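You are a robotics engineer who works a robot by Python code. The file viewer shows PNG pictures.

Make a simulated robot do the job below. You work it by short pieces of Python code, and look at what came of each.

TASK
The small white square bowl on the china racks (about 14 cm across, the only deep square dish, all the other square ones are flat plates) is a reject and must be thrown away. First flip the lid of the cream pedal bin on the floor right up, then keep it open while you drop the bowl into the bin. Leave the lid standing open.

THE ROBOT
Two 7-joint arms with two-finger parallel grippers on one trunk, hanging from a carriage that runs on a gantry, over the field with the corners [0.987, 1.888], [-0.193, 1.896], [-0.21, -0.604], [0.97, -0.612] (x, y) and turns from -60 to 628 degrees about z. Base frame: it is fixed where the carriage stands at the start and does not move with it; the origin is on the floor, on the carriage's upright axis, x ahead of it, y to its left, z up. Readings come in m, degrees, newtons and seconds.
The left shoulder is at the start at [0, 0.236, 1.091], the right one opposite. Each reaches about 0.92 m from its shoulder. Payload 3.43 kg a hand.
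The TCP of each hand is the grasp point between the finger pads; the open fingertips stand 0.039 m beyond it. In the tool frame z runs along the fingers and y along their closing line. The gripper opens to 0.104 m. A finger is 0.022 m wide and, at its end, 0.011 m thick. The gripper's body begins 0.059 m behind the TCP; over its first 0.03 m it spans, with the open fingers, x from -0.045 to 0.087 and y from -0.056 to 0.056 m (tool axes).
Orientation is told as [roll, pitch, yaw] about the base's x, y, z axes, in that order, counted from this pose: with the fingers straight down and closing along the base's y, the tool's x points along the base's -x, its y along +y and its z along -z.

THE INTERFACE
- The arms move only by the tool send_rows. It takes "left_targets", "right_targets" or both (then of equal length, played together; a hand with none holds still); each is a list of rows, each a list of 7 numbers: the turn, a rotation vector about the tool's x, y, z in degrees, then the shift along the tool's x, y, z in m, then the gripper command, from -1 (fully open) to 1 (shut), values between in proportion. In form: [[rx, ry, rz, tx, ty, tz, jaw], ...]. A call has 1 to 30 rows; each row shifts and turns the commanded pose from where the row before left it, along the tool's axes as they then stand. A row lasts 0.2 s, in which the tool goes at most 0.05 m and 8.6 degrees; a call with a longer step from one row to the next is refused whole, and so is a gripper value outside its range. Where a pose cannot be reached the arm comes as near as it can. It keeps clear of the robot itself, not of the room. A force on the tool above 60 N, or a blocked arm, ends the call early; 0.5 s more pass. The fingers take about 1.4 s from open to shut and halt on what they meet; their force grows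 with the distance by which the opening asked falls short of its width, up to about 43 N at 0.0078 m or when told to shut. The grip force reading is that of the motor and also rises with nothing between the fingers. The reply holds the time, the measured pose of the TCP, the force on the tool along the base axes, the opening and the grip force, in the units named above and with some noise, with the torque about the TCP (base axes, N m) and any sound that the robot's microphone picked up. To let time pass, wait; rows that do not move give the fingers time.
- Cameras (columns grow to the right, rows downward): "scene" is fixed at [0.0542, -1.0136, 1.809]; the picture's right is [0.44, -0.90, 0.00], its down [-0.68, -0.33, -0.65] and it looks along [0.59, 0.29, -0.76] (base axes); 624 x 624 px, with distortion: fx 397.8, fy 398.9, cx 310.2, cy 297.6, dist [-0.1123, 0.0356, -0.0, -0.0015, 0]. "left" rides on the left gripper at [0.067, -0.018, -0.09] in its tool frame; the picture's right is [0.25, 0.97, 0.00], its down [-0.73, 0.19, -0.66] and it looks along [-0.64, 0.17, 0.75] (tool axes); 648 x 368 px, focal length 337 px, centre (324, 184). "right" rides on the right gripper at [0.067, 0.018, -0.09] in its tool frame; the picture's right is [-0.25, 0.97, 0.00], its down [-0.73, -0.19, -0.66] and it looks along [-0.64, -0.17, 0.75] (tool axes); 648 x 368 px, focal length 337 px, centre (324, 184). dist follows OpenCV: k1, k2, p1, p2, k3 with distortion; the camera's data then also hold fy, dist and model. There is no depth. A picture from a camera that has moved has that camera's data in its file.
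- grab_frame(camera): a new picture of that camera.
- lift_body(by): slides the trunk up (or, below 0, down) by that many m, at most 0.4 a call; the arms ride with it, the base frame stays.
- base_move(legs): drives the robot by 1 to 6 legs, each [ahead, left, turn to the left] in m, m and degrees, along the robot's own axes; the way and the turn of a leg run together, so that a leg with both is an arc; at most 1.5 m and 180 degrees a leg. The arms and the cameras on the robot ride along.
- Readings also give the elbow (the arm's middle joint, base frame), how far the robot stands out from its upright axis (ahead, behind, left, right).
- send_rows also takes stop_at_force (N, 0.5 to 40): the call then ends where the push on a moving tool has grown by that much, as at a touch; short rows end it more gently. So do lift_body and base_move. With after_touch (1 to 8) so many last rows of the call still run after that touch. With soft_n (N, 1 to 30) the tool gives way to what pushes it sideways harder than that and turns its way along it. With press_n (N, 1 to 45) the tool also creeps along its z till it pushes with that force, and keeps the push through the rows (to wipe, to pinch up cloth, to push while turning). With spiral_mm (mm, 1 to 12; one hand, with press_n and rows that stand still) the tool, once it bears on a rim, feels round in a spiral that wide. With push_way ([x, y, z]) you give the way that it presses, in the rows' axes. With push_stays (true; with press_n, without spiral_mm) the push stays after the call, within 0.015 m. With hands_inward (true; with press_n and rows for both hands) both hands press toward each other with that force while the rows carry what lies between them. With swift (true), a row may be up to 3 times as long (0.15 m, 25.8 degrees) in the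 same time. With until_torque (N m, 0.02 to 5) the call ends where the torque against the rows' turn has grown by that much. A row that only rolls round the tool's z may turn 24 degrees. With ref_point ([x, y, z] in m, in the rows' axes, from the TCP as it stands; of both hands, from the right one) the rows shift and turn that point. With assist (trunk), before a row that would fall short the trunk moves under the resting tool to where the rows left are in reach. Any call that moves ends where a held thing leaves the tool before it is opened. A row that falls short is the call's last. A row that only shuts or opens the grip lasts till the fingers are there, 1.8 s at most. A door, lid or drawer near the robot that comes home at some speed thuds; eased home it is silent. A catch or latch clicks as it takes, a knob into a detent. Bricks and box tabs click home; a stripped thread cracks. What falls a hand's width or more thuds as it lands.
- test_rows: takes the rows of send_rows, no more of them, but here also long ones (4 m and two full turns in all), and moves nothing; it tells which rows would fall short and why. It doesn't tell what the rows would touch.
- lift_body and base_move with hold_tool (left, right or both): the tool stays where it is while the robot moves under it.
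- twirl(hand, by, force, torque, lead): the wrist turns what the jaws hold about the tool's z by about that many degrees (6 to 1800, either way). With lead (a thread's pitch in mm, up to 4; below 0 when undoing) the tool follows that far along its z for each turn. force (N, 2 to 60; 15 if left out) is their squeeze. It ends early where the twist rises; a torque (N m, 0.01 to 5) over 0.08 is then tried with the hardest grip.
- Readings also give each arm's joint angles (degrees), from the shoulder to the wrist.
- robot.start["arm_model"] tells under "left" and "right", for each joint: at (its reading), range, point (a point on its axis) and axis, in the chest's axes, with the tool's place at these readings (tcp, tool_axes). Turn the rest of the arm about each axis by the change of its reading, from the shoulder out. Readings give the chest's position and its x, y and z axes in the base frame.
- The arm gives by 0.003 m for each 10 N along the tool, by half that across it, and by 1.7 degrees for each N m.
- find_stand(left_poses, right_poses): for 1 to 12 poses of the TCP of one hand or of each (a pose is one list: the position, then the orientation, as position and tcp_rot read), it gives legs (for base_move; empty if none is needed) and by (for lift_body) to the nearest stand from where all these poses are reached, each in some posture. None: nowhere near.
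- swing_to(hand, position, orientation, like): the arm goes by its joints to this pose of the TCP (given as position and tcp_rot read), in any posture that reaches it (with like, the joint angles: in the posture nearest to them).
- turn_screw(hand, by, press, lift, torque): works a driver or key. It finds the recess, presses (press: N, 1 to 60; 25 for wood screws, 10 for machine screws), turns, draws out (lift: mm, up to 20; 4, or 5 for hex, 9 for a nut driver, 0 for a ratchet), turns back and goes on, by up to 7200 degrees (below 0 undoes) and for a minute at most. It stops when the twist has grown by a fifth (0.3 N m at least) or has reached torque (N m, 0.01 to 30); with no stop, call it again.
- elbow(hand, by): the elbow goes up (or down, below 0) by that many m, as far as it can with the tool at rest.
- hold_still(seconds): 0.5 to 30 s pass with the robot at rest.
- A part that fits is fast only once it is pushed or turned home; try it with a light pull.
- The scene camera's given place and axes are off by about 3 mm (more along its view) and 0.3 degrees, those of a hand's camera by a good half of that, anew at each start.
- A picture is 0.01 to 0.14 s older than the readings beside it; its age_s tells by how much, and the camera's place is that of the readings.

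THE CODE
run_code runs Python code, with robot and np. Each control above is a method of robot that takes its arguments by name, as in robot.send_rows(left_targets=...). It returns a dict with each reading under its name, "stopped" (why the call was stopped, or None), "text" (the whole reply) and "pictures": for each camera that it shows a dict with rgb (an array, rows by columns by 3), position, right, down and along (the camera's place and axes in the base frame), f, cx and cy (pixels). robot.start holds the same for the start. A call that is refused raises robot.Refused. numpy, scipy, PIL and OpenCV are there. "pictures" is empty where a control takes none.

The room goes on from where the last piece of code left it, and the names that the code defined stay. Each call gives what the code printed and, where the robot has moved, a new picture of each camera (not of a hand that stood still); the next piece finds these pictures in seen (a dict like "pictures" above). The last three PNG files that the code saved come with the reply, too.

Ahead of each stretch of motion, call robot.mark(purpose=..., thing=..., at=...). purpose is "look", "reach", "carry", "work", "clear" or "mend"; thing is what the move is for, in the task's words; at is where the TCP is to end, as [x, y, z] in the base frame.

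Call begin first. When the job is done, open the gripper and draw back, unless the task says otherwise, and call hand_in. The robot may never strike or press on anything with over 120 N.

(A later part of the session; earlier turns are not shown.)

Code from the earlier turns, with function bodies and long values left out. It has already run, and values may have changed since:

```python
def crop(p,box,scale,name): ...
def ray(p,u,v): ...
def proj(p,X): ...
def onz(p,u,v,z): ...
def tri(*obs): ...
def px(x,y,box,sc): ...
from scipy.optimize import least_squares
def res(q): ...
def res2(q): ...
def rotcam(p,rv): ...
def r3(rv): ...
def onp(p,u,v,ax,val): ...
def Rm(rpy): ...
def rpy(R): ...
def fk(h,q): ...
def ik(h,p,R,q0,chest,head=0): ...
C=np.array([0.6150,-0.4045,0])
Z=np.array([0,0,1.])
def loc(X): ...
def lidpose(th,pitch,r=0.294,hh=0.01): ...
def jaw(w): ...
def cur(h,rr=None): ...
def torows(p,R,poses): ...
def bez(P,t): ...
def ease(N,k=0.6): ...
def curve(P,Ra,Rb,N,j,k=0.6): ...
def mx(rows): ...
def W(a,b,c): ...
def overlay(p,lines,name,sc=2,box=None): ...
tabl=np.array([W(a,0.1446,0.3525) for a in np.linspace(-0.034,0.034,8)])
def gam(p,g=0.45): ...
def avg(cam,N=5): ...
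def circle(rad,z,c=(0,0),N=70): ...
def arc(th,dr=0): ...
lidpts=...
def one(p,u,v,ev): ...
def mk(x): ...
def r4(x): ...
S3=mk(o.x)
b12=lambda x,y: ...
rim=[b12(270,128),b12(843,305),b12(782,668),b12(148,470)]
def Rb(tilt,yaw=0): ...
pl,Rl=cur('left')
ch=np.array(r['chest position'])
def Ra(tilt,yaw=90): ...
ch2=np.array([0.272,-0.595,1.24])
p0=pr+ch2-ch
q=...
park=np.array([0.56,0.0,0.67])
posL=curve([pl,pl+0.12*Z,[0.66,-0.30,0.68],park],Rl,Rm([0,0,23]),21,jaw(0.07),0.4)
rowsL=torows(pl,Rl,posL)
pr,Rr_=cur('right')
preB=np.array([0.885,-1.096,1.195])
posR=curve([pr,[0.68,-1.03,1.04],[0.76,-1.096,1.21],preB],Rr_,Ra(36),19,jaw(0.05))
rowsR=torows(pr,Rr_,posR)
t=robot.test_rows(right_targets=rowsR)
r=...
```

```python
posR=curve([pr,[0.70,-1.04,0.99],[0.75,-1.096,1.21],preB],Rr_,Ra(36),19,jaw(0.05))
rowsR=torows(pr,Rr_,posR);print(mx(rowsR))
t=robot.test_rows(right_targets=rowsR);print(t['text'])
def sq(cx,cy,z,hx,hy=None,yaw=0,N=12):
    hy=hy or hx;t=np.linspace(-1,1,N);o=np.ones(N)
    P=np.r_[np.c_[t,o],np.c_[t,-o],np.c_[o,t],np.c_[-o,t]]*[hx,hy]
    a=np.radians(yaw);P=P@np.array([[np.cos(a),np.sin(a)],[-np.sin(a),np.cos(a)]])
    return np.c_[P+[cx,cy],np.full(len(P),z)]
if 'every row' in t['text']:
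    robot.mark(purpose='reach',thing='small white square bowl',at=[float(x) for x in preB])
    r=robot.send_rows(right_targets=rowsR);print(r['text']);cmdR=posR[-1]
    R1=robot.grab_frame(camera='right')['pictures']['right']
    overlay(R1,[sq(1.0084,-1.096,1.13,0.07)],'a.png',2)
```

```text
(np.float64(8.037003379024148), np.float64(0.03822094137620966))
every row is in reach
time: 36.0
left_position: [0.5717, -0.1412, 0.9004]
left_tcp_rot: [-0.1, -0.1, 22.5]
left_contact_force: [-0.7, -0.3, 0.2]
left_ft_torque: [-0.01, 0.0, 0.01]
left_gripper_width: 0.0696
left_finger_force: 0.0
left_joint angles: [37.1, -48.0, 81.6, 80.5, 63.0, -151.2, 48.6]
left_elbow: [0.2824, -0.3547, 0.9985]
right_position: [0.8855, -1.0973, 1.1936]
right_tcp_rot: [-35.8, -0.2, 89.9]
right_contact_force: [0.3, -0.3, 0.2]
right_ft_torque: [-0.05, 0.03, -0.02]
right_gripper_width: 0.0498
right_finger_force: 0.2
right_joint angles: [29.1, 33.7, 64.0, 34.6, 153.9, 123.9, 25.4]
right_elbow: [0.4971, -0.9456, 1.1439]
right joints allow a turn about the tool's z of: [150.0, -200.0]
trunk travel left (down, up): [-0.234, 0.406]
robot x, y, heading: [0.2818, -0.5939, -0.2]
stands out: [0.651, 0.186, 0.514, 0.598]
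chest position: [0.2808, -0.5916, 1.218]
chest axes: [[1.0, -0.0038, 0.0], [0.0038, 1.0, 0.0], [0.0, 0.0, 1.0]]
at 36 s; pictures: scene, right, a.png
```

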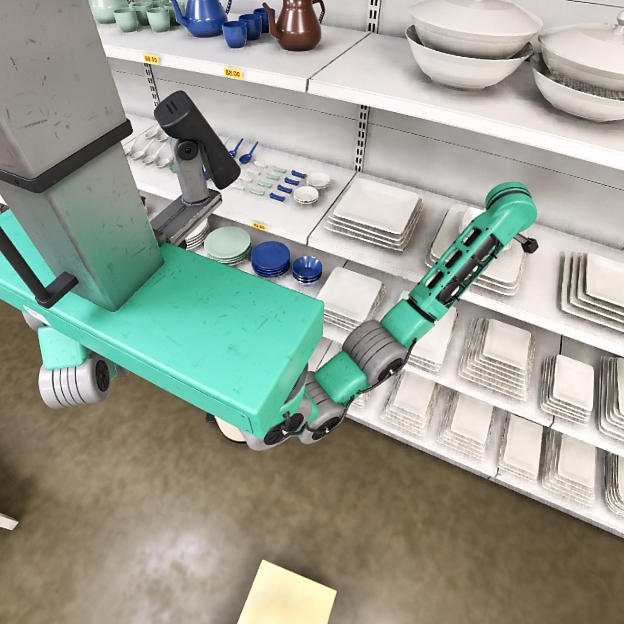

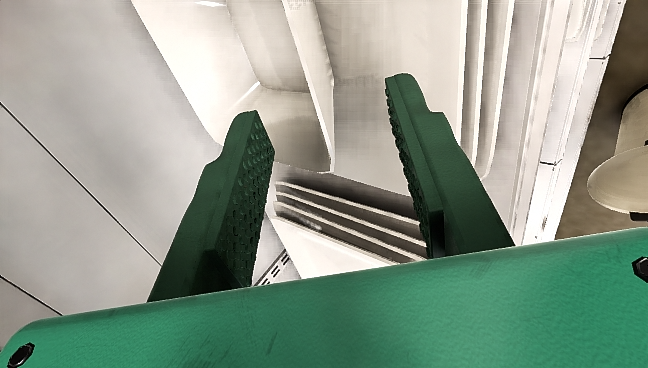

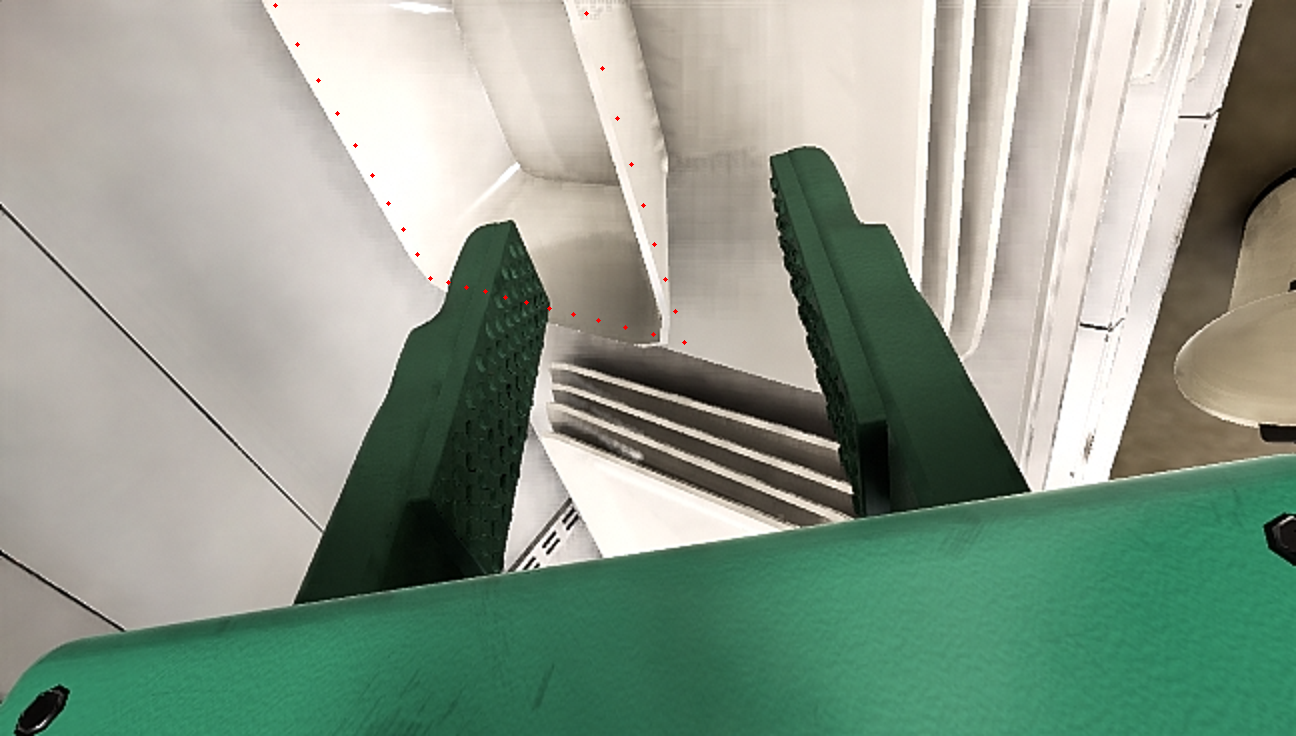

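```python
h2=lambda x,y:px(x,y,(0,0),2)
def fitsq(obs,x0,prior=None):
    def f(x):
        rr=[]
        for cam,uv,ax,sg,w in obs:
            X=onz(cam,*uv,x[2]);rr.append(w*1000*(X[ax]-x[ax]-sg*x[3]))
        return rr
    o=least_squares(f,x0);print(o.x,o.fun.round(1));return o.x
obs=[(R1,h2(576,2),0,-1,1),(R1,h2(622,170),0,-1,1),(R1,h2(662,295),0,-1,1),(R1,h2(265,3),0,1,1),(R1,h2(400,240),0,1,1),(R1,h2(560,325),1,1,1),(R1,h2(630,342),1,1,1)]
for uv,(sx,sy) in zip(rim,((1,1),(1,-1),(-1,-1),(-1,1))): obs+=[(S3,uv,0,sx,0.4),(S3,uv,1,sy,0.4)]
xr=fitsq(obs,[1.01,-1.096,1.13,0.07])
obs=[(R1,h2(630,5),0,-1,1),(R1,h2(664,135),0,-1,1),(R1,h2(455,25),0,1,1),(R1,h2(505,145),0,1,1),(R1,h2(580,182),1,1,1)]
for a,(sx,sy) in zip(((325,405),(625,495),(245,618),(575,710)),((1,1),(1,-1),(-1,1),(-1,-1))): obs+=[(S3,b12(*a),0,sx,0.4),(S3,b12(*a),1,sy,0.4)]
xb=fitsq(obs,[1.01,-1.096,1.07,0.04])
print('slope',np.degrees(np.arctan2(xr[3]-xb[3],xr[2]-xb[2])),np.degrees(np.arctan2((xb[0]-xb[3])-(xr[0]-xr[3]),xr[2]-xb[2])))
overlay(R1,[sq(*xr),sq(*xb)],'a.png',4,(120,0,400,200))
```

```text
[ 1.0018 -1.095   1.1372  0.068 ] [-0.4  1.4  0.8 -0.5  1.   0.5 -0.4 -0.4 -0.2 -1.8 -0.3 -1.9 -0.6 -1.6
  0.7]
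[ 1.0046 -1.0962  1.0855  0.0419] [ 0.2 -0.   1.5  1.6  0.1 -2.1 -2.7 -1.9  1.8 -2.9 -1.3 -1.3  2. ]
slope 26.73733152036072 29.15297911113765
at 36 s; pictures: a.png
```

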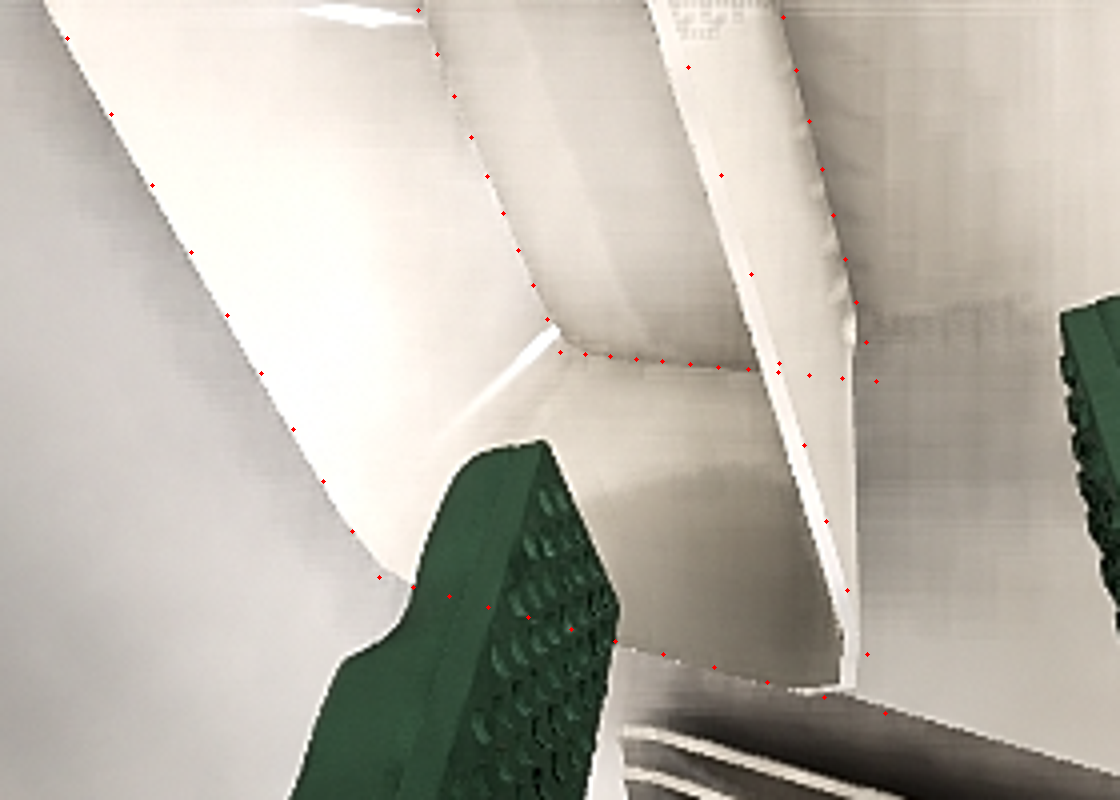

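```python
for z in(1.08,1.09,1.10): print(z,onz(R1,*h2(927,100),z)[0],onz(S3,*px(430,622,(410,180),7),z)[0])
gB=np.array([0.9335,-1.095,1.1435])
posR=curve([cmdR[0],[0.915,-1.095,1.18],gB],cmdR[1],Ra(27),7,jaw(0.028))
rowsR=torows(cmdR[0],cmdR[1],posR);print(mx(rowsR))
t=robot.test_rows(right_targets=rowsR);print(t['text'])
if 'every row' in t['text']:
    robot.mark(purpose='reach',thing='small white square bowl',at=[float(x) for x in gB])
    r=robot.send_rows(right_targets=rowsR,stop_at_force=5);print(r['text']);cmdR=posR[-1]
    R2=robot.grab_frame(camera='right')['pictures']['right']
    overlay(R2,[sq(*xr),sq(*xb)],'a.png',2)
```

```text
1.08 0.8776685943187215 0.881795187855551
1.09 0.8742252404631944 0.8704595887697049
1.1 0.8707818866076673 0.8591239896838585
(np.float64(2.0315054972380286), np.float64(0.01596979073541209))
every row is in reach
time: 39.5
left_position: [0.5716, -0.141, 0.9004]
left_tcp_rot: [-0.1, -0.1, 22.5]
left_contact_force: [0.3, 0.9, -0.1]
left_ft_torque: [-0.01, 0.02, 0.02]
left_gripper_width: 0.0696
left_finger_force: 0.1
left_joint angles: [37.1, -48.0, 81.6, 80.5, 63.0, -151.3, 48.6]
left_elbow: [0.2824, -0.3547, 0.9985]
right_position: [0.9335, -1.0949, 1.1435]
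right_tcp_rot: [-27.2, -0.2, 90.1]
right_contact_force: [-0.3, 0.5, 0.3]
right_ft_torque: [0.01, 0.01, -0.01]
right_gripper_width: 0.0278
right_finger_force: 0.1
right_joint angles: [25.6, 48.1, 49.7, 23.9, 151.3, 119.3, 27.6]
right_elbow: [0.5271, -0.9482, 1.1694]
right joints allow a turn about the tool's z of: [150.0, -200.0]
trunk travel left (down, up): [-0.234, 0.406]
robot x, y, heading: [0.2818, -0.5939, -0.2]
stands out: [0.687, 0.186, 0.514, 0.597]
chest position: [0.2807, -0.5915, 1.218]
chest axes: [[1.0, -0.0038, -0.0001], [0.0038, 1.0, 0.0001], [0.0001, -0.0001, 1.0]]
at 39 s; pictures: scene, right, a.png
```

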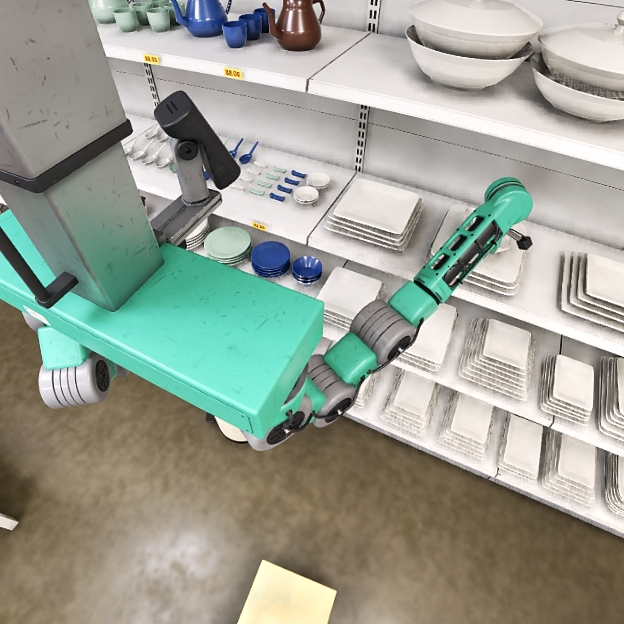

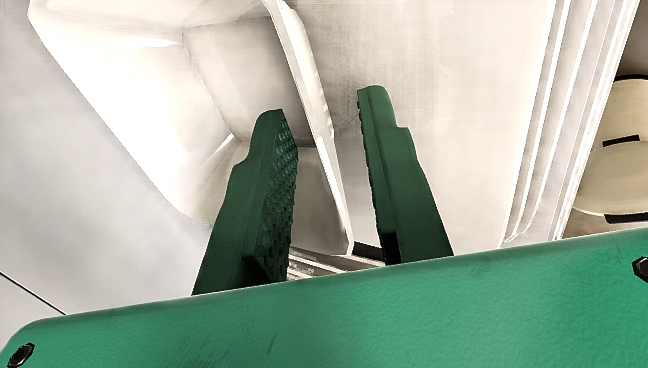

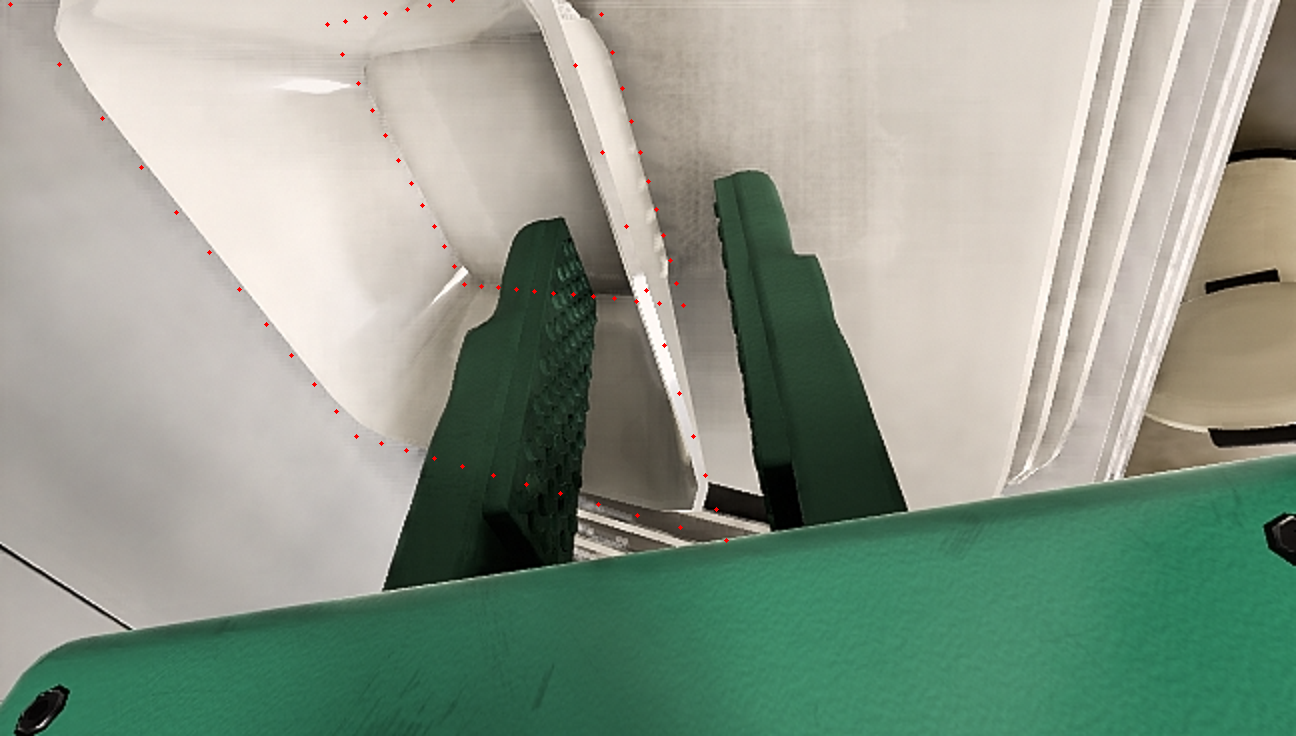

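```python
obs=[(R1,h2(576,2),0,-1,1),(R1,h2(622,170),0,-1,1),(R1,h2(662,295),0,-1,1),(R1,h2(265,3),0,1,1),(R1,h2(400,240),0,1,1),(R1,h2(560,325),1,1,1),(R1,h2(630,342),1,1,1),
(R2,h2(578,60),0,-1,1),(R2,h2(648,280),0,-1,1),(R2,h2(694,440),0,-1,1),(R2,h2(100,100),0,1,1),(R2,h2(320,385),0,1,1),(R2,h2(600,496),1,1,1),(R2,h2(420,448),1,1,1)]
xr=fitsq(obs,xr)
r=robot.send_rows(right_targets=[[0,0,0,0,0,0,1]]);print(r['text'])
R3=robot.grab_frame(camera='right')['pictures']['right']
overlay(R3,[sq(*xr)],'a.png',2)
```

```text
[ 1.0113 -1.0912  1.1306  0.0717] [ 0.3  2.1  1.5  0.3  1.8  0.7 -0.3 -1.6 -1.7 -0.6 -2.6  0.4 -0.5  0.1]
time: 40.6
left_position: [0.5722, -0.1413, 0.9004]
left_tcp_rot: [-0.1, -0.1, 22.5]
left_contact_force: [-0.1, 0.3, 0.4]
left_mean force: [0.07, 0.43, -0.03]
left_ft_torque: [0.02, -0.01, 0.0]
left_gripper_width: 0.0696
left_finger_force: 0.0
left_joint angles: [37.1, -48.0, 81.6, 80.5, 63.0, -151.2, 48.6]
left_elbow: [0.2824, -0.3547, 0.9985]
right_position: [0.9345, -1.0959, 1.1444]
right_tcp_rot: [-27.5, 0.0, 90.1]
right_contact_force: [0.9, -0.2, 1.1]
right_mean force: [0.45, -0.13, 0.43]
right_ft_torque: [0.0, -0.37, -0.02]
right_gripper_width: 0.0079
right_finger_force: 43.0
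right_joint angles: [25.5, 48.1, 49.7, 24.0, 151.3, 119.1, 27.7]
right_elbow: [0.5271, -0.9482, 1.1694]
right joints allow a turn about the tool's z of: [150.0, -200.0]
trunk travel left (down, up): [-0.234, 0.406]
robot x, y, heading: [0.2818, -0.5939, -0.2]
stands out: [0.677, 0.186, 0.514, 0.597]
chest position: [0.2811, -0.5917, 1.218]
chest axes: [[1.0, -0.0037, 0.0003], [0.0037, 1.0, -0.0001], [-0.0003, 0.0001, 1.0]]
at 41 s; pictures: scene, right, a.png
```

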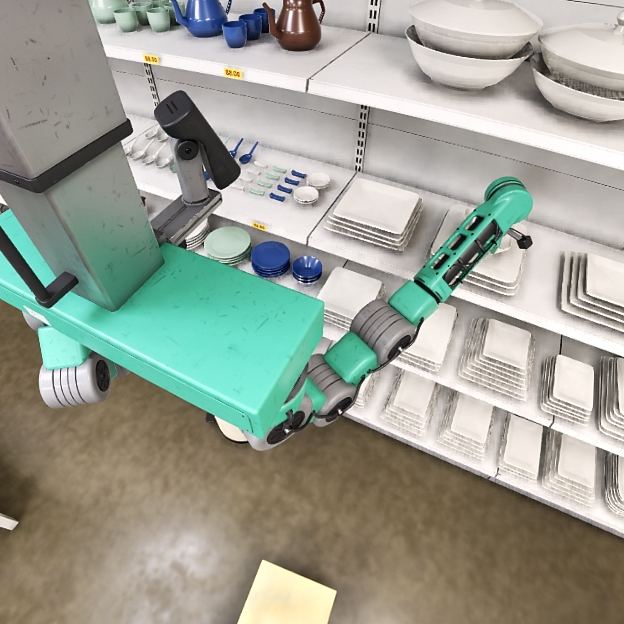

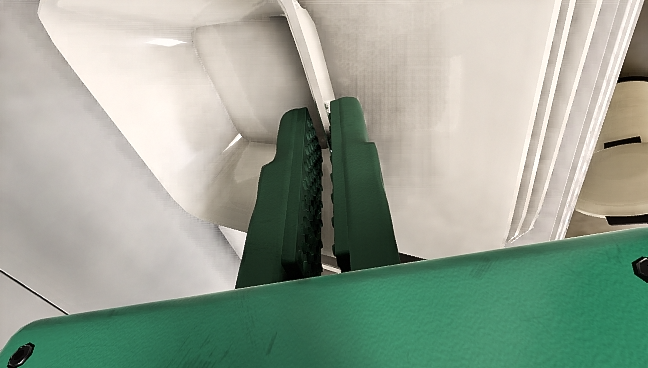

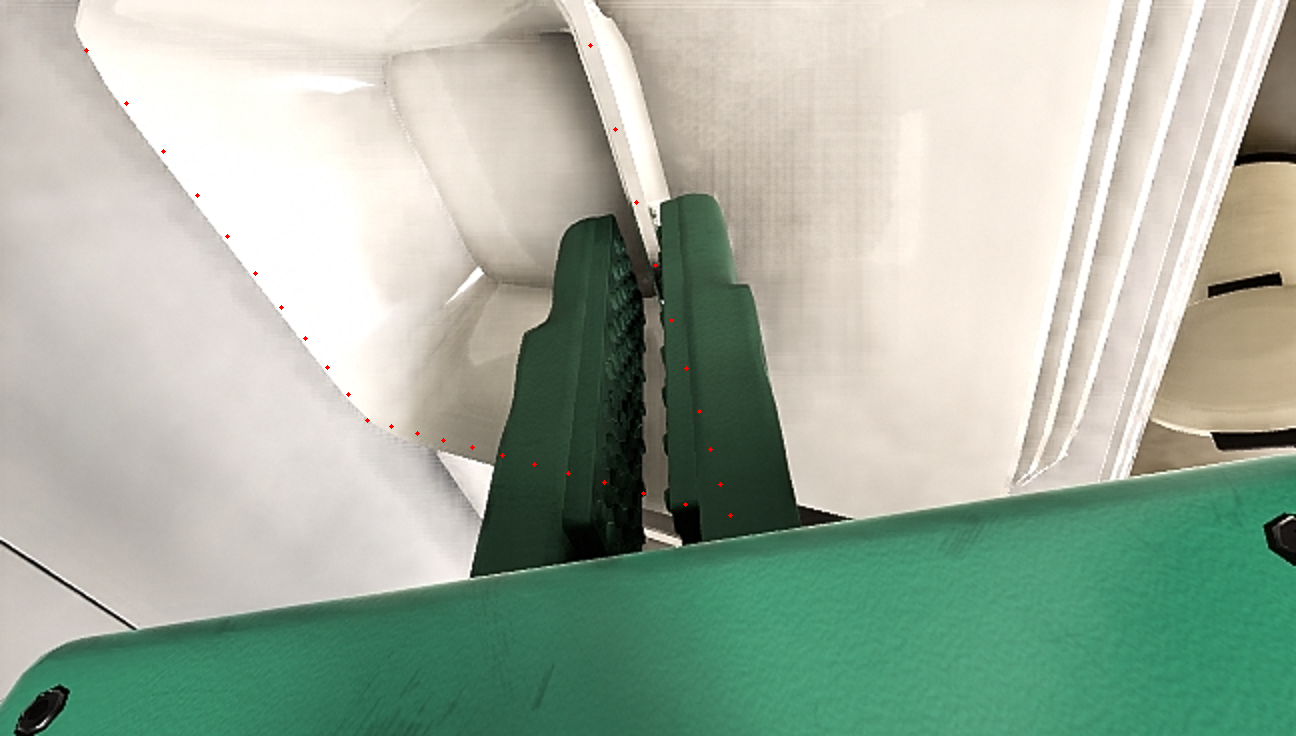

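```python
out=np.array([0.80,-1.088,1.185])
posR=curve([gB,gB+[0,0,0.045],[0.90,-1.095,1.187],out],cmdR[1],Ra(34),9,1)
# tilt early, so that the far side of the bowl comes up with the near side
posR=[(a[0],Ra(27+7*min(1,(i+1)/4)),1) for i,a in enumerate(posR)]
rowsR=torows(cmdR[0],cmdR[1],posR);print(mx(rowsR))
t=robot.test_rows(right_targets=rowsR);print(t['text'])
if 'every row' in t['text']:
    robot.mark(purpose='carry',thing='small white square bowl',at=[0.555,-0.405,0.325])
    r=robot.send_rows(right_targets=rowsR);print(r['text']);cmdR=posR[-1]
    R4=robot.grab_frame(camera='right')['pictures']['right']
    overlay(R4,[],'a.png',2)
```

```text
(np.float64(1.7500000000000073), np.float64(0.028922261734497242))
every row is in reach
time: 42.9
left_position: [0.5717, -0.141, 0.9005]
left_tcp_rot: [-0.1, -0.1, 22.5]
left_contact_force: [-0.1, -0.4, -0.1]
left_ft_torque: [0.01, 0.02, -0.05]
left_gripper_width: 0.0696
left_finger_force: 0.1
left_joint angles: [37.1, -48.0, 81.6, 80.5, 63.0, -151.3, 48.6]
left_elbow: [0.2824, -0.3547, 0.9985]
right_position: [0.7967, -1.0885, 1.1864]
right_tcp_rot: [-33.8, -0.3, 90.2]
right_contact_force: [0.9, -0.4, -3.0]
right_ft_torque: [-0.01, 0.23, -0.02]
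right_gripper_width: 0.0078
right_finger_force: 42.8
right_joint angles: [33.1, 14.1, 78.9, 45.6, 145.5, 139.5, 14.1]
right_elbow: [0.4437, -0.9358, 1.1078]
right joints allow a turn about the tool's z of: [170.0, -190.0]
trunk travel left (down, up): [-0.234, 0.406]
robot x, y, heading: [0.2818, -0.5939, -0.2]
stands out: [0.542, 0.186, 0.514, 0.591]
chest position: [0.2808, -0.5915, 1.218]
chest axes: [[1.0, -0.0037, -0.0001], [0.0037, 1.0, 0.0002], [0.0001, -0.0002, 1.0]]
at 43 s; pictures: scene, right, a.png
```

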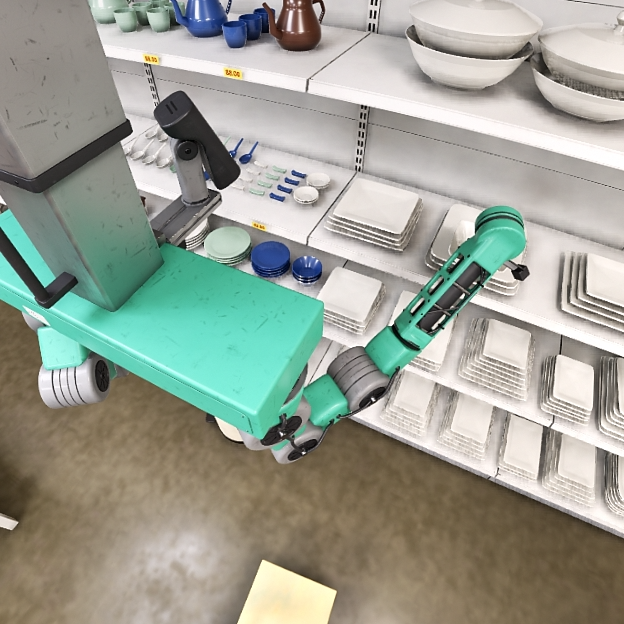

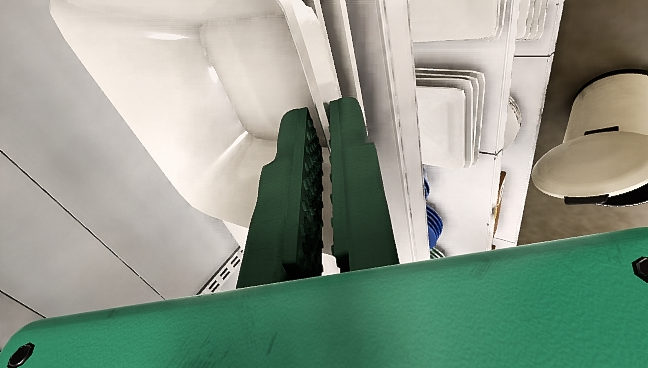

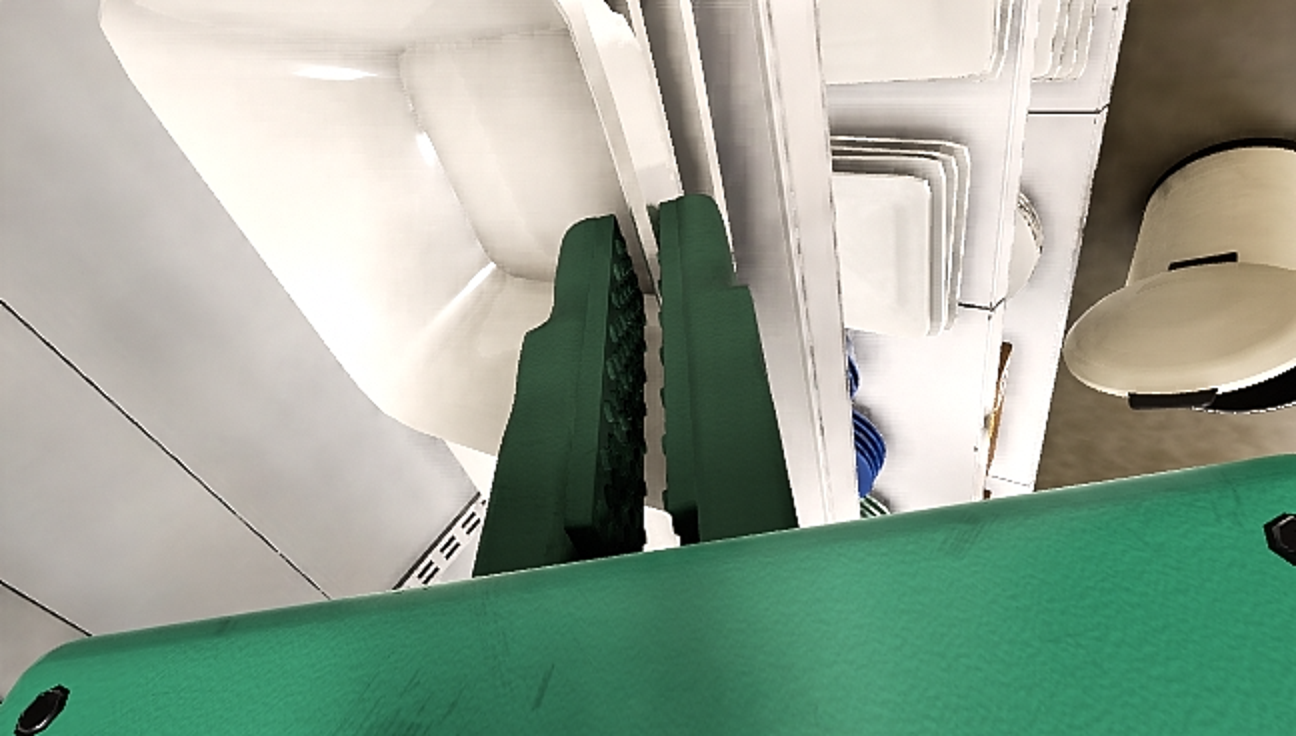

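```python
from scipy.interpolate import CubicSpline
# bowl model in the tool frame
Rg=Ra(31);bw=np.r_[sq(0.0755,0.002,-0.011,0.069),sq(0.0755,0.002,-0.069,0.042)]@Rg
pr,Rr_=cur('right')
lidc=np.r_[lidpts(circle(0.125,0.347),93),lidpts(circle(0.11,0.372),93),lidpts(tabl,93)]
overlay(R4,[bw@Rr_.T+pr,lidc],'a.png',2)
Rd=Ra(5);B=bw@Rd.T;print(B.min(0),B.max(0))
over=np.array([C[0]-(B[:,0].min()+B[:,0].max())/2+0.003,C[1]-0.002,0.55]);print(over)
WP=np.array([[*out,34],[0.675,-1.035,1.17,40],[0.635,-0.90,1.07,37],[0.62,-0.72,0.94,25],[0.585,-0.50,0.83,12],[over[0]+0.002,over[1]-0.003,0.69,6],[*over,5]])
d=np.r_[0,np.cumsum(np.linalg.norm(np.diff(WP[:,:3],axis=0),axis=1))];cs=CubicSpline(d,WP,bc_type='natural');print(d[-1])
v=np.minimum(1,np.minimum(np.arange(1,31)/3,np.arange(30,0,-1)/4));u=np.cumsum(v)/v.sum()*d[-1]
posR=[(cs(x)[:3],Ra(cs(x)[3]),1) for x in u]
rowsR=torows(cmdR[0],cmdR[1],posR);print(mx(rowsR))
hand=np.array([[x,y,z] for x in(-0.045,0.02,0.087) for y in(-0.06,0,0.06) for z in(-0.059,-0.11)])
q=np.array(r['right_joint angles']);ch=np.array(r['chest position'])
pl,Rl=cur('left');lp=fk('left',r['left_joint angles'])[2]+ch
larm=np.r_[np.linspace(lp[3],lp[5],10),np.linspace(lp[5],pl,6)]
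from scipy.spatial.distance import cdist
for a in posR:
    X=np.r_[bw,hand]@a[1].T+a[0];q,er,pts=ik('right',a[0],a[1],q,ch)
    arm=np.r_[np.linspace(pts[3],pts[5],10),np.linspace(pts[5],a[0],6)]
    dsh=np.hypot(np.maximum(0,0.83-X[:,0]),np.maximum(0,X[:,2]-1.04)).min()
    print(a[0],q.round(0),round(er,1),'shelf %.3f lid %.3f left %.3f'%(dsh,cdist(X,lidc).min(),cdist(arm,larm).min()))
for dz in(0.08,0.16,0.225): print(dz,cdist(X-dz*Z,lidc).min(),cdist(arm-dz*Z,lidc).min(),cdist(X-dz*Z,circle(0.118,0.345,N=200)).min())
print(robot.test_rows(right_targets=rowsR)['text'])
```

```text
[-0.0001 -0.067  -0.1135] [ 0.1251  0.071  -0.0127]
[ 0.5555 -0.4065  0.55  ]
1.0892810628995475
(np.float64(2.3042378257378004), np.float64(0.04325398218644893))
[ 0.7859 -1.0841  1.185 ] [ 34.  10.  81.  49. 146. 140.  14.] 0.0 shelf 0.079 lid 0.721 left 0.607
[ 0.7583 -1.076   1.1845] [ 35.   2.  85.  56. 146. 142.  12.] 0.0 shelf 0.081 lid 0.709 left 0.593
[ 0.7195 -1.0622  1.1819] [ 37. -10.  88.  66. 146. 145.  10.] 0.0 shelf 0.086 lid 0.692 left 0.572
[ 0.6869 -1.0446  1.175 ] [ 39. -20.  89.  77. 146. 147.   9.] 0.0 shelf 0.086 lid 0.671 left 0.550
[ 0.6632 -1.0215  1.1619] [ 39. -29.  88.  89. 146. 147.  10.] 0.0 shelf 0.083 lid 0.644 left 0.527
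[ 0.6485 -0.993   1.1424] [ 36. -36.  84. 100. 146. 146.  12.] 0.0 shelf 0.076 lid 0.609 left 0.504
[ 0.6404 -0.961   1.1185] [ 31. -41.  78. 109. 145. 143.  17.] 0.0 shelf 0.069 lid 0.569 left 0.484
[ 0.6366 -0.9273  1.092 ] [ 24. -44.  72. 117. 143. 138.  23.] 0.0 shelf 0.068 lid 0.527 left 0.470
[ 0.6346 -0.8937  1.0648] [ 16. -47.  66. 122. 141. 134.  30.] 0.0 shelf 0.058 lid 0.483 left 0.466
[ 0.6327 -0.8614  1.0384] [  8. -48.  61. 125. 138. 130.  37.] 0.0 shelf 0.052 lid 0.442 left 0.469
[ 0.6304 -0.8299  1.0133] [  1. -49.  57. 126. 135. 127.  44.] 0.0 shelf 0.055 lid 0.402 left 0.472
[ 0.6279 -0.7987  0.9895] [ -7. -49.  55. 125. 132. 126.  51.] 0.0 shelf 0.058 lid 0.363 left 0.470
[ 0.625  -0.7671  0.9676] [-14. -48.  53. 123. 129. 126.  57.] 0.0 shelf 0.061 lid 0.326 left 0.462
[ 0.6216 -0.7344  0.9478] [-21. -46.  52. 120. 126. 127.  62.] 0.0 shelf 0.065 lid 0.291 left 0.448
[ 0.6177 -0.7001  0.9302] [-27. -44.  52. 116. 123. 128.  67.] 0.0 shelf 0.070 lid 0.258 left 0.429
[ 0.6133 -0.6643  0.9145] [-33. -41.  52. 111. 121. 131.  71.] 0.0 shelf 0.076 lid 0.228 left 0.406
[ 0.6083 -0.6278  0.8994] [-38. -37.  52. 106. 119. 133.  74.] 0.0 shelf 0.082 lid 0.197 left 0.381
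[ 0.6027 -0.5913  0.8838] [-42. -32.  51. 100. 118. 134.  78.] 0.0 shelf 0.090 lid 0.172 left 0.351
[ 0.5967 -0.5559  0.8665] [-46. -27.  49.  95. 119. 134.  82.] 0.0 shelf 0.097 lid 0.150 left 0.320
[ 0.59   -0.5221  0.8464] [-50. -22.  46.  89. 121. 133.  87.] 0.0 shelf 0.106 lid 0.127 left 0.291
[ 0.5828 -0.4909  0.8222] [-52. -16.  43.  85. 124. 130.  93.] 0.0 shelf 0.115 lid 0.101 left 0.265
[ 0.5752 -0.4631  0.7936] [-55. -11.  38.  80. 127. 126.  98.] 0.0 shelf 0.124 lid 0.080 left 0.244
[ 0.568  -0.4397  0.7613] [-56.  -7.  34.  75. 132. 121. 104.] 0.0 shelf 0.133 lid 0.074 left 0.233
[ 0.5618 -0.4214  0.726 ] [-58.  -2.  30.  70. 136. 114. 110.] 0.0 shelf 0.141 lid 0.058 left 0.232
[ 0.5574 -0.4092  0.6886] [-59.   2.  25.  65. 141. 107. 114.] 0.0 shelf 0.146 lid 0.055 left 0.243
[ 0.5552 -0.4035  0.6499] [-59.   6.  21.  59. 145. 100. 119.] 0.0 shelf 0.149 lid 0.058 left 0.263
[ 0.5546 -0.4027  0.6103] [-59.  10.  16.  54. 148.  92. 123.] 0.0 shelf 0.150 lid 0.077 left 0.275
[ 0.5549 -0.4042  0.5802] [-59.  14.  12.  49. 151.  85. 125.] 0.0 shelf 0.150 lid 0.076 left 0.286
[ 0.5553 -0.4057  0.5601] [-59.  17.   9.  45. 152.  81. 127.] 0.0 shelf 0.150 lid 0.070 left 0.294
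[ 0.5555 -0.4065  0.55  ] [-59.  18.   8.  43. 153.  78. 128.] 0.0 shelf 0.149 lid 0.065 left 0.297
0.08 0.05761512707672899 0.16633426529707454 0.05656593752940585
0.16 0.05312838910866553 0.15333015453021723 0.03628668796997922
0.225 0.05878410593216143 0.1294353521754179 0.03460019901007929
every row is in reach
at 43 s; pictures: scene, a.png
```

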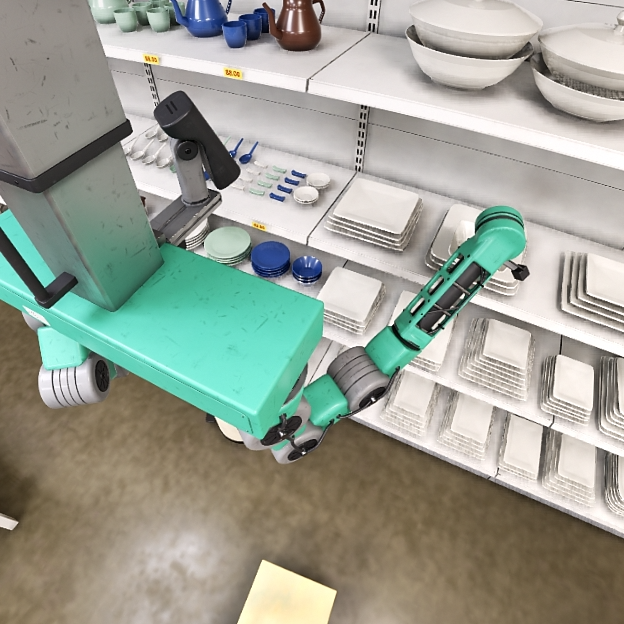

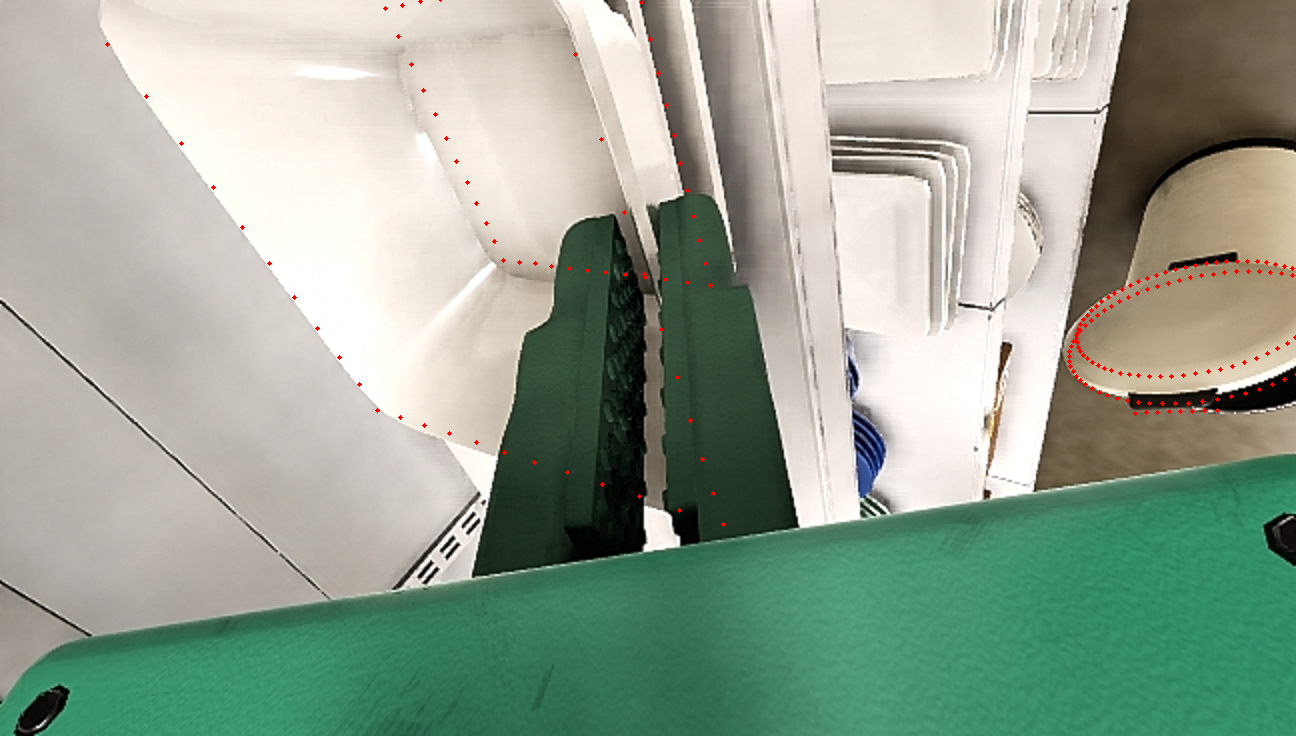

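```python
robot.mark(purpose='carry',thing='small white square bowl',at=[float(over[0]),float(over[1]),0.325])
r=robot.send_rows(right_targets=rowsR);print(r['text']);cmdR=posR[-1]
R5=robot.grab_frame(camera='right')['pictures']['right']
pr,Rr_=cur('right')
overlay(R5,[bw@Rr_.T+pr,circle(0.1232,0.345)],'a.png',2)
```

```text
time: 49.5
left_position: [0.5716, -0.1412, 0.9003]
left_tcp_rot: [-0.1, -0.1, 22.5]
left_contact_force: [0.0, 1.0, 0.7]
left_ft_torque: [-0.01, 0.0, -0.02]
left_gripper_width: 0.0696
left_finger_force: 0.0
left_joint angles: [37.1, -47.7, 80.7, 80.8, 62.5, -150.6, 48.0]
left_elbow: [0.2839, -0.3555, 1.0012]
right_position: [0.5523, -0.4076, 0.5499]
right_tcp_rot: [-5.1, -0.1, 90.0]
right_contact_force: [-0.4, -0.1, -3.0]
right_ft_torque: [-0.03, 0.13, -0.02]
right_gripper_width: 0.0078
right_finger_force: 42.8
right_joint angles: [-59.1, 19.4, 5.2, 44.0, 153.3, 77.9, 128.9]
right_elbow: [0.3615, -0.6986, 0.9328]
right joints allow a turn about the tool's z of: [40.0, -300.0]
trunk travel left (down, up): [-0.234, 0.406]
robot x, y, heading: [0.2818, -0.5939, -0.2]
stands out: [0.345, 0.186, 0.514, 0.333]
chest position: [0.2811, -0.5906, 1.2213]
chest axes: [[1.0, -0.0038, -0.0002], [0.0038, 1.0, 0.0], [0.0002, 0.0, 1.0]]
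at 50 s; pictures: scene, right, a.png
```

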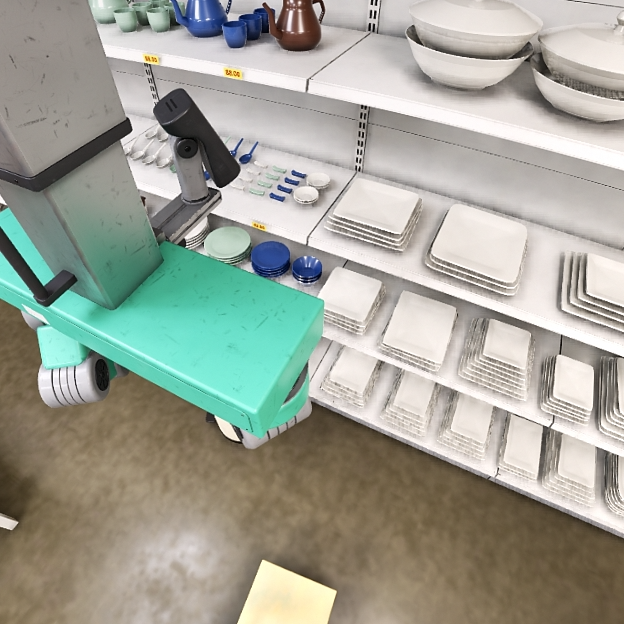

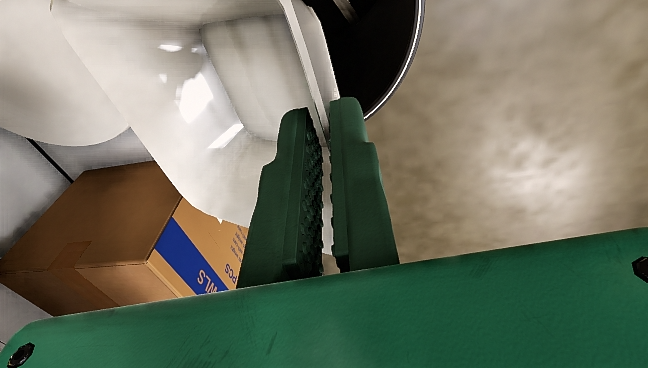

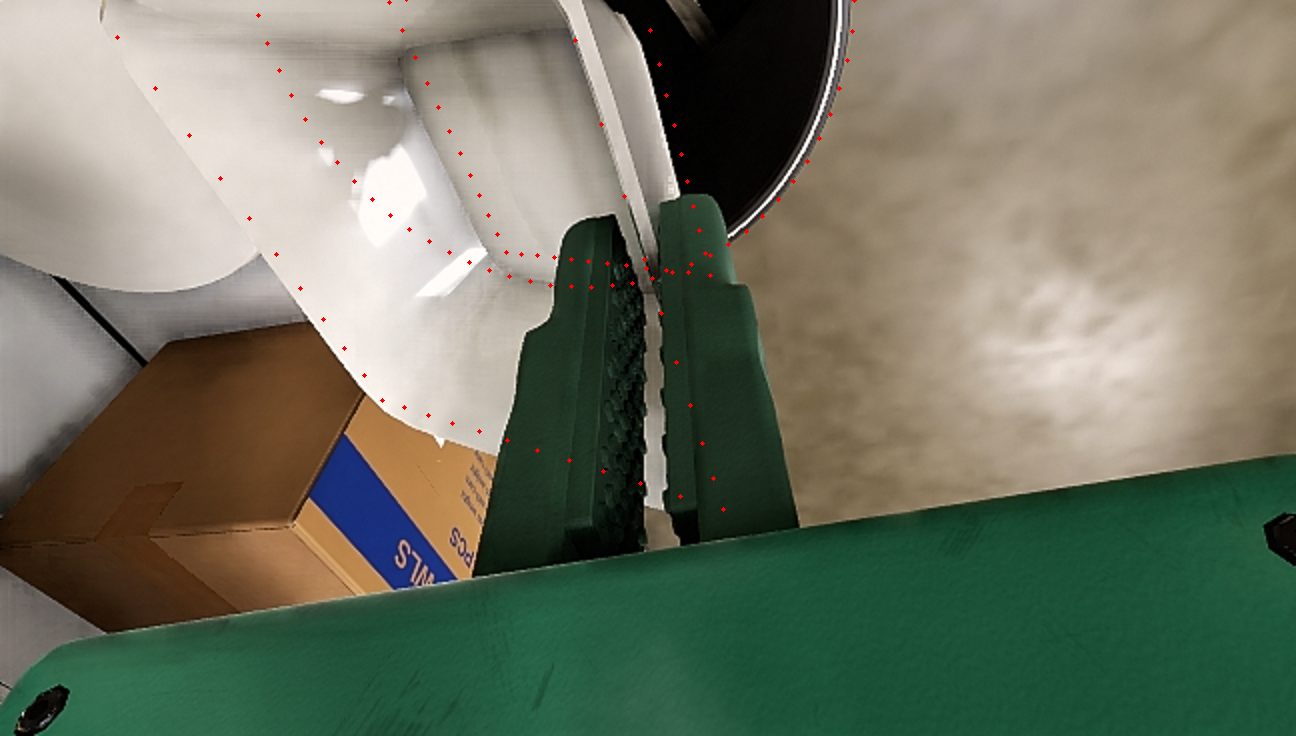

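```python
r=robot.lift_body(by=-0.228);print(r['text'])
R6=robot.grab_frame(camera='right')['pictures']['right']
pr,Rr_=cur('right')
overlay(gam(R6,0.7),[circle(0.1232,0.345)],'a.png',2)
```

```text
time: 52.9
left_position: [0.5707, -0.1405, 0.6732]
left_tcp_rot: [-0.1, -0.1, 22.5]
left_contact_force: [-0.4, 0.7, -0.3]
left_ft_torque: [0.03, 0.03, 0.01]
left_gripper_width: 0.0696
left_finger_force: 0.1
left_joint angles: [37.1, -47.4, 80.4, 81.0, 62.7, -150.9, 48.2]
left_elbow: [0.2856, -0.3574, 0.7716]
right_position: [0.5545, -0.4074, 0.3236]
right_tcp_rot: [-5.0, -0.1, 89.8]
right_contact_force: [0.6, 0.3, -2.9]
right_ft_torque: [0.05, 0.09, 0.02]
right_gripper_width: 0.0078
right_finger_force: 42.7
right_joint angles: [-59.0, 19.7, 4.8, 44.0, 153.4, 77.9, 128.7]
right_elbow: [0.3635, -0.6928, 0.7101]
trunk travel left (down, up): [-0.006, 0.634]
robot x, y, heading: [0.2818, -0.5939, -0.2]
stands out: [0.345, 0.185, 0.514, 0.333]
chest position: [0.281, -0.5923, 0.9938]
chest axes: [[1.0, -0.0038, 0.0], [0.0038, 1.0, 0.0001], [0.0, -0.0001, 1.0]]
at 53 s; pictures: scene, right, left, a.png
```

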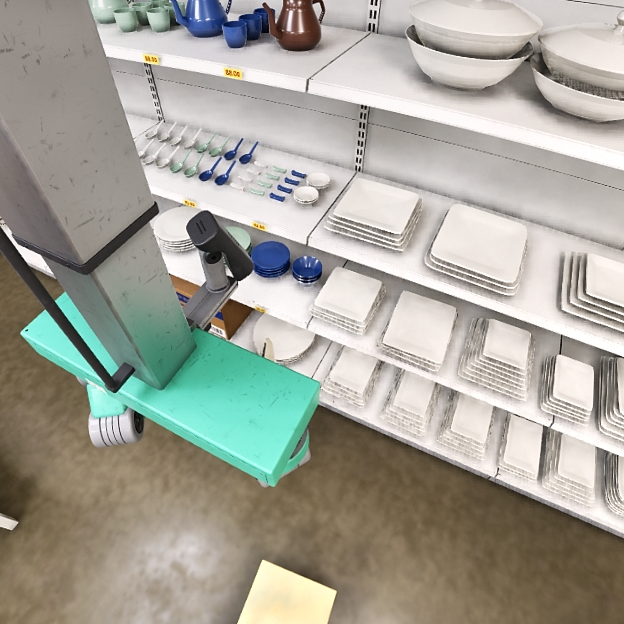

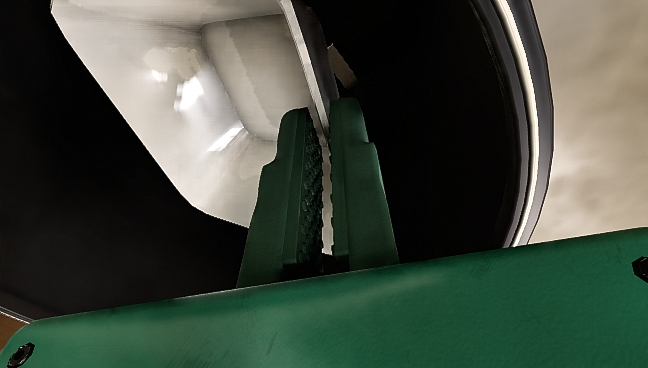

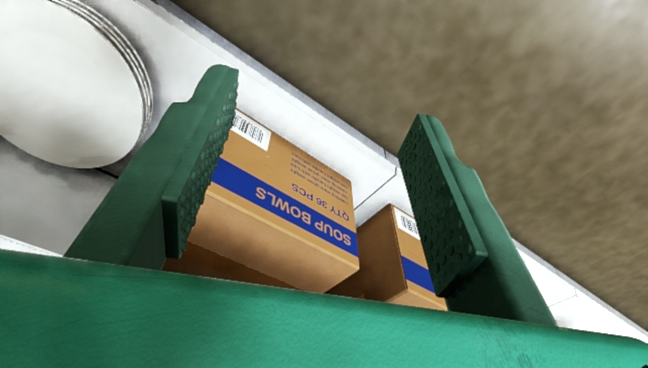

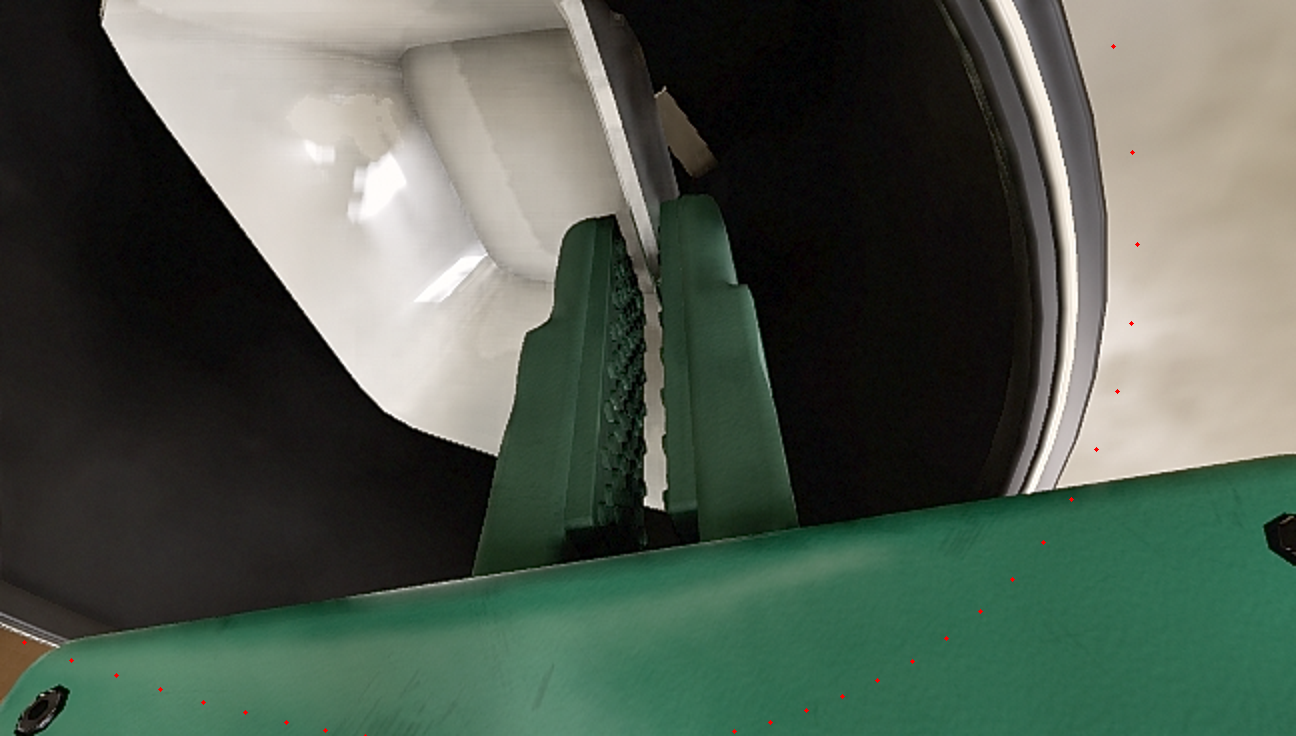

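```python
fin=np.array([0.50,-0.45,0.60])
robot.mark(purpose='clear',thing='small white square bowl',at=[float(x) for x in fin])
r=robot.send_rows(right_targets=[[0,0,0,0,0,0,jaw(0.034)]]);print(r['text'])
R7=robot.grab_frame(camera='right')['pictures']['right']
overlay(gam(R7,0.6),[],'a.png',2)
```

```text
time: 53.9
left_position: [0.5705, -0.1413, 0.6724]
left_tcp_rot: [-0.1, -0.1, 22.5]
left_contact_force: [-0.7, 0.1, 0.8]
left_mean force: [0.1, 0.23, -0.05]
left_ft_torque: [0.02, 0.0, -0.07]
left_gripper_width: 0.0696
left_finger_force: 0.1
left_joint angles: [37.1, -47.4, 80.2, 81.1, 62.6, -150.7, 48.1]
left_elbow: [0.2856, -0.3574, 0.7716]
right_position: [0.5547, -0.4075, 0.3235]
right_tcp_rot: [-5.0, -0.2, 89.8]
right_contact_force: [-0.3, 0.8, 0.1]
right_mean force: [0.07, 0.2, -1.21]
right_ft_torque: [0.01, 0.05, -0.01]
right_gripper_width: 0.0339
right_finger_force: 0.0
right_joint angles: [-59.0, 19.8, 4.8, 43.9, 153.4, 77.8, 128.7]
right_elbow: [0.359, -0.6936, 0.7095]
right joints allow a turn about the tool's z of: [40.0, -300.0]
trunk travel left (down, up): [-0.006, 0.634]
robot x, y, heading: [0.2818, -0.5939, -0.2]
stands out: [0.345, 0.185, 0.514, 0.333]
chest position: [0.2809, -0.5925, 0.9938]
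chest axes: [[1.0, -0.0038, -0.0001], [0.0038, 1.0, 0.0], [0.0001, 0.0, 1.0]]
heard: thud
at 54 s; pictures: scene, right, a.png
```

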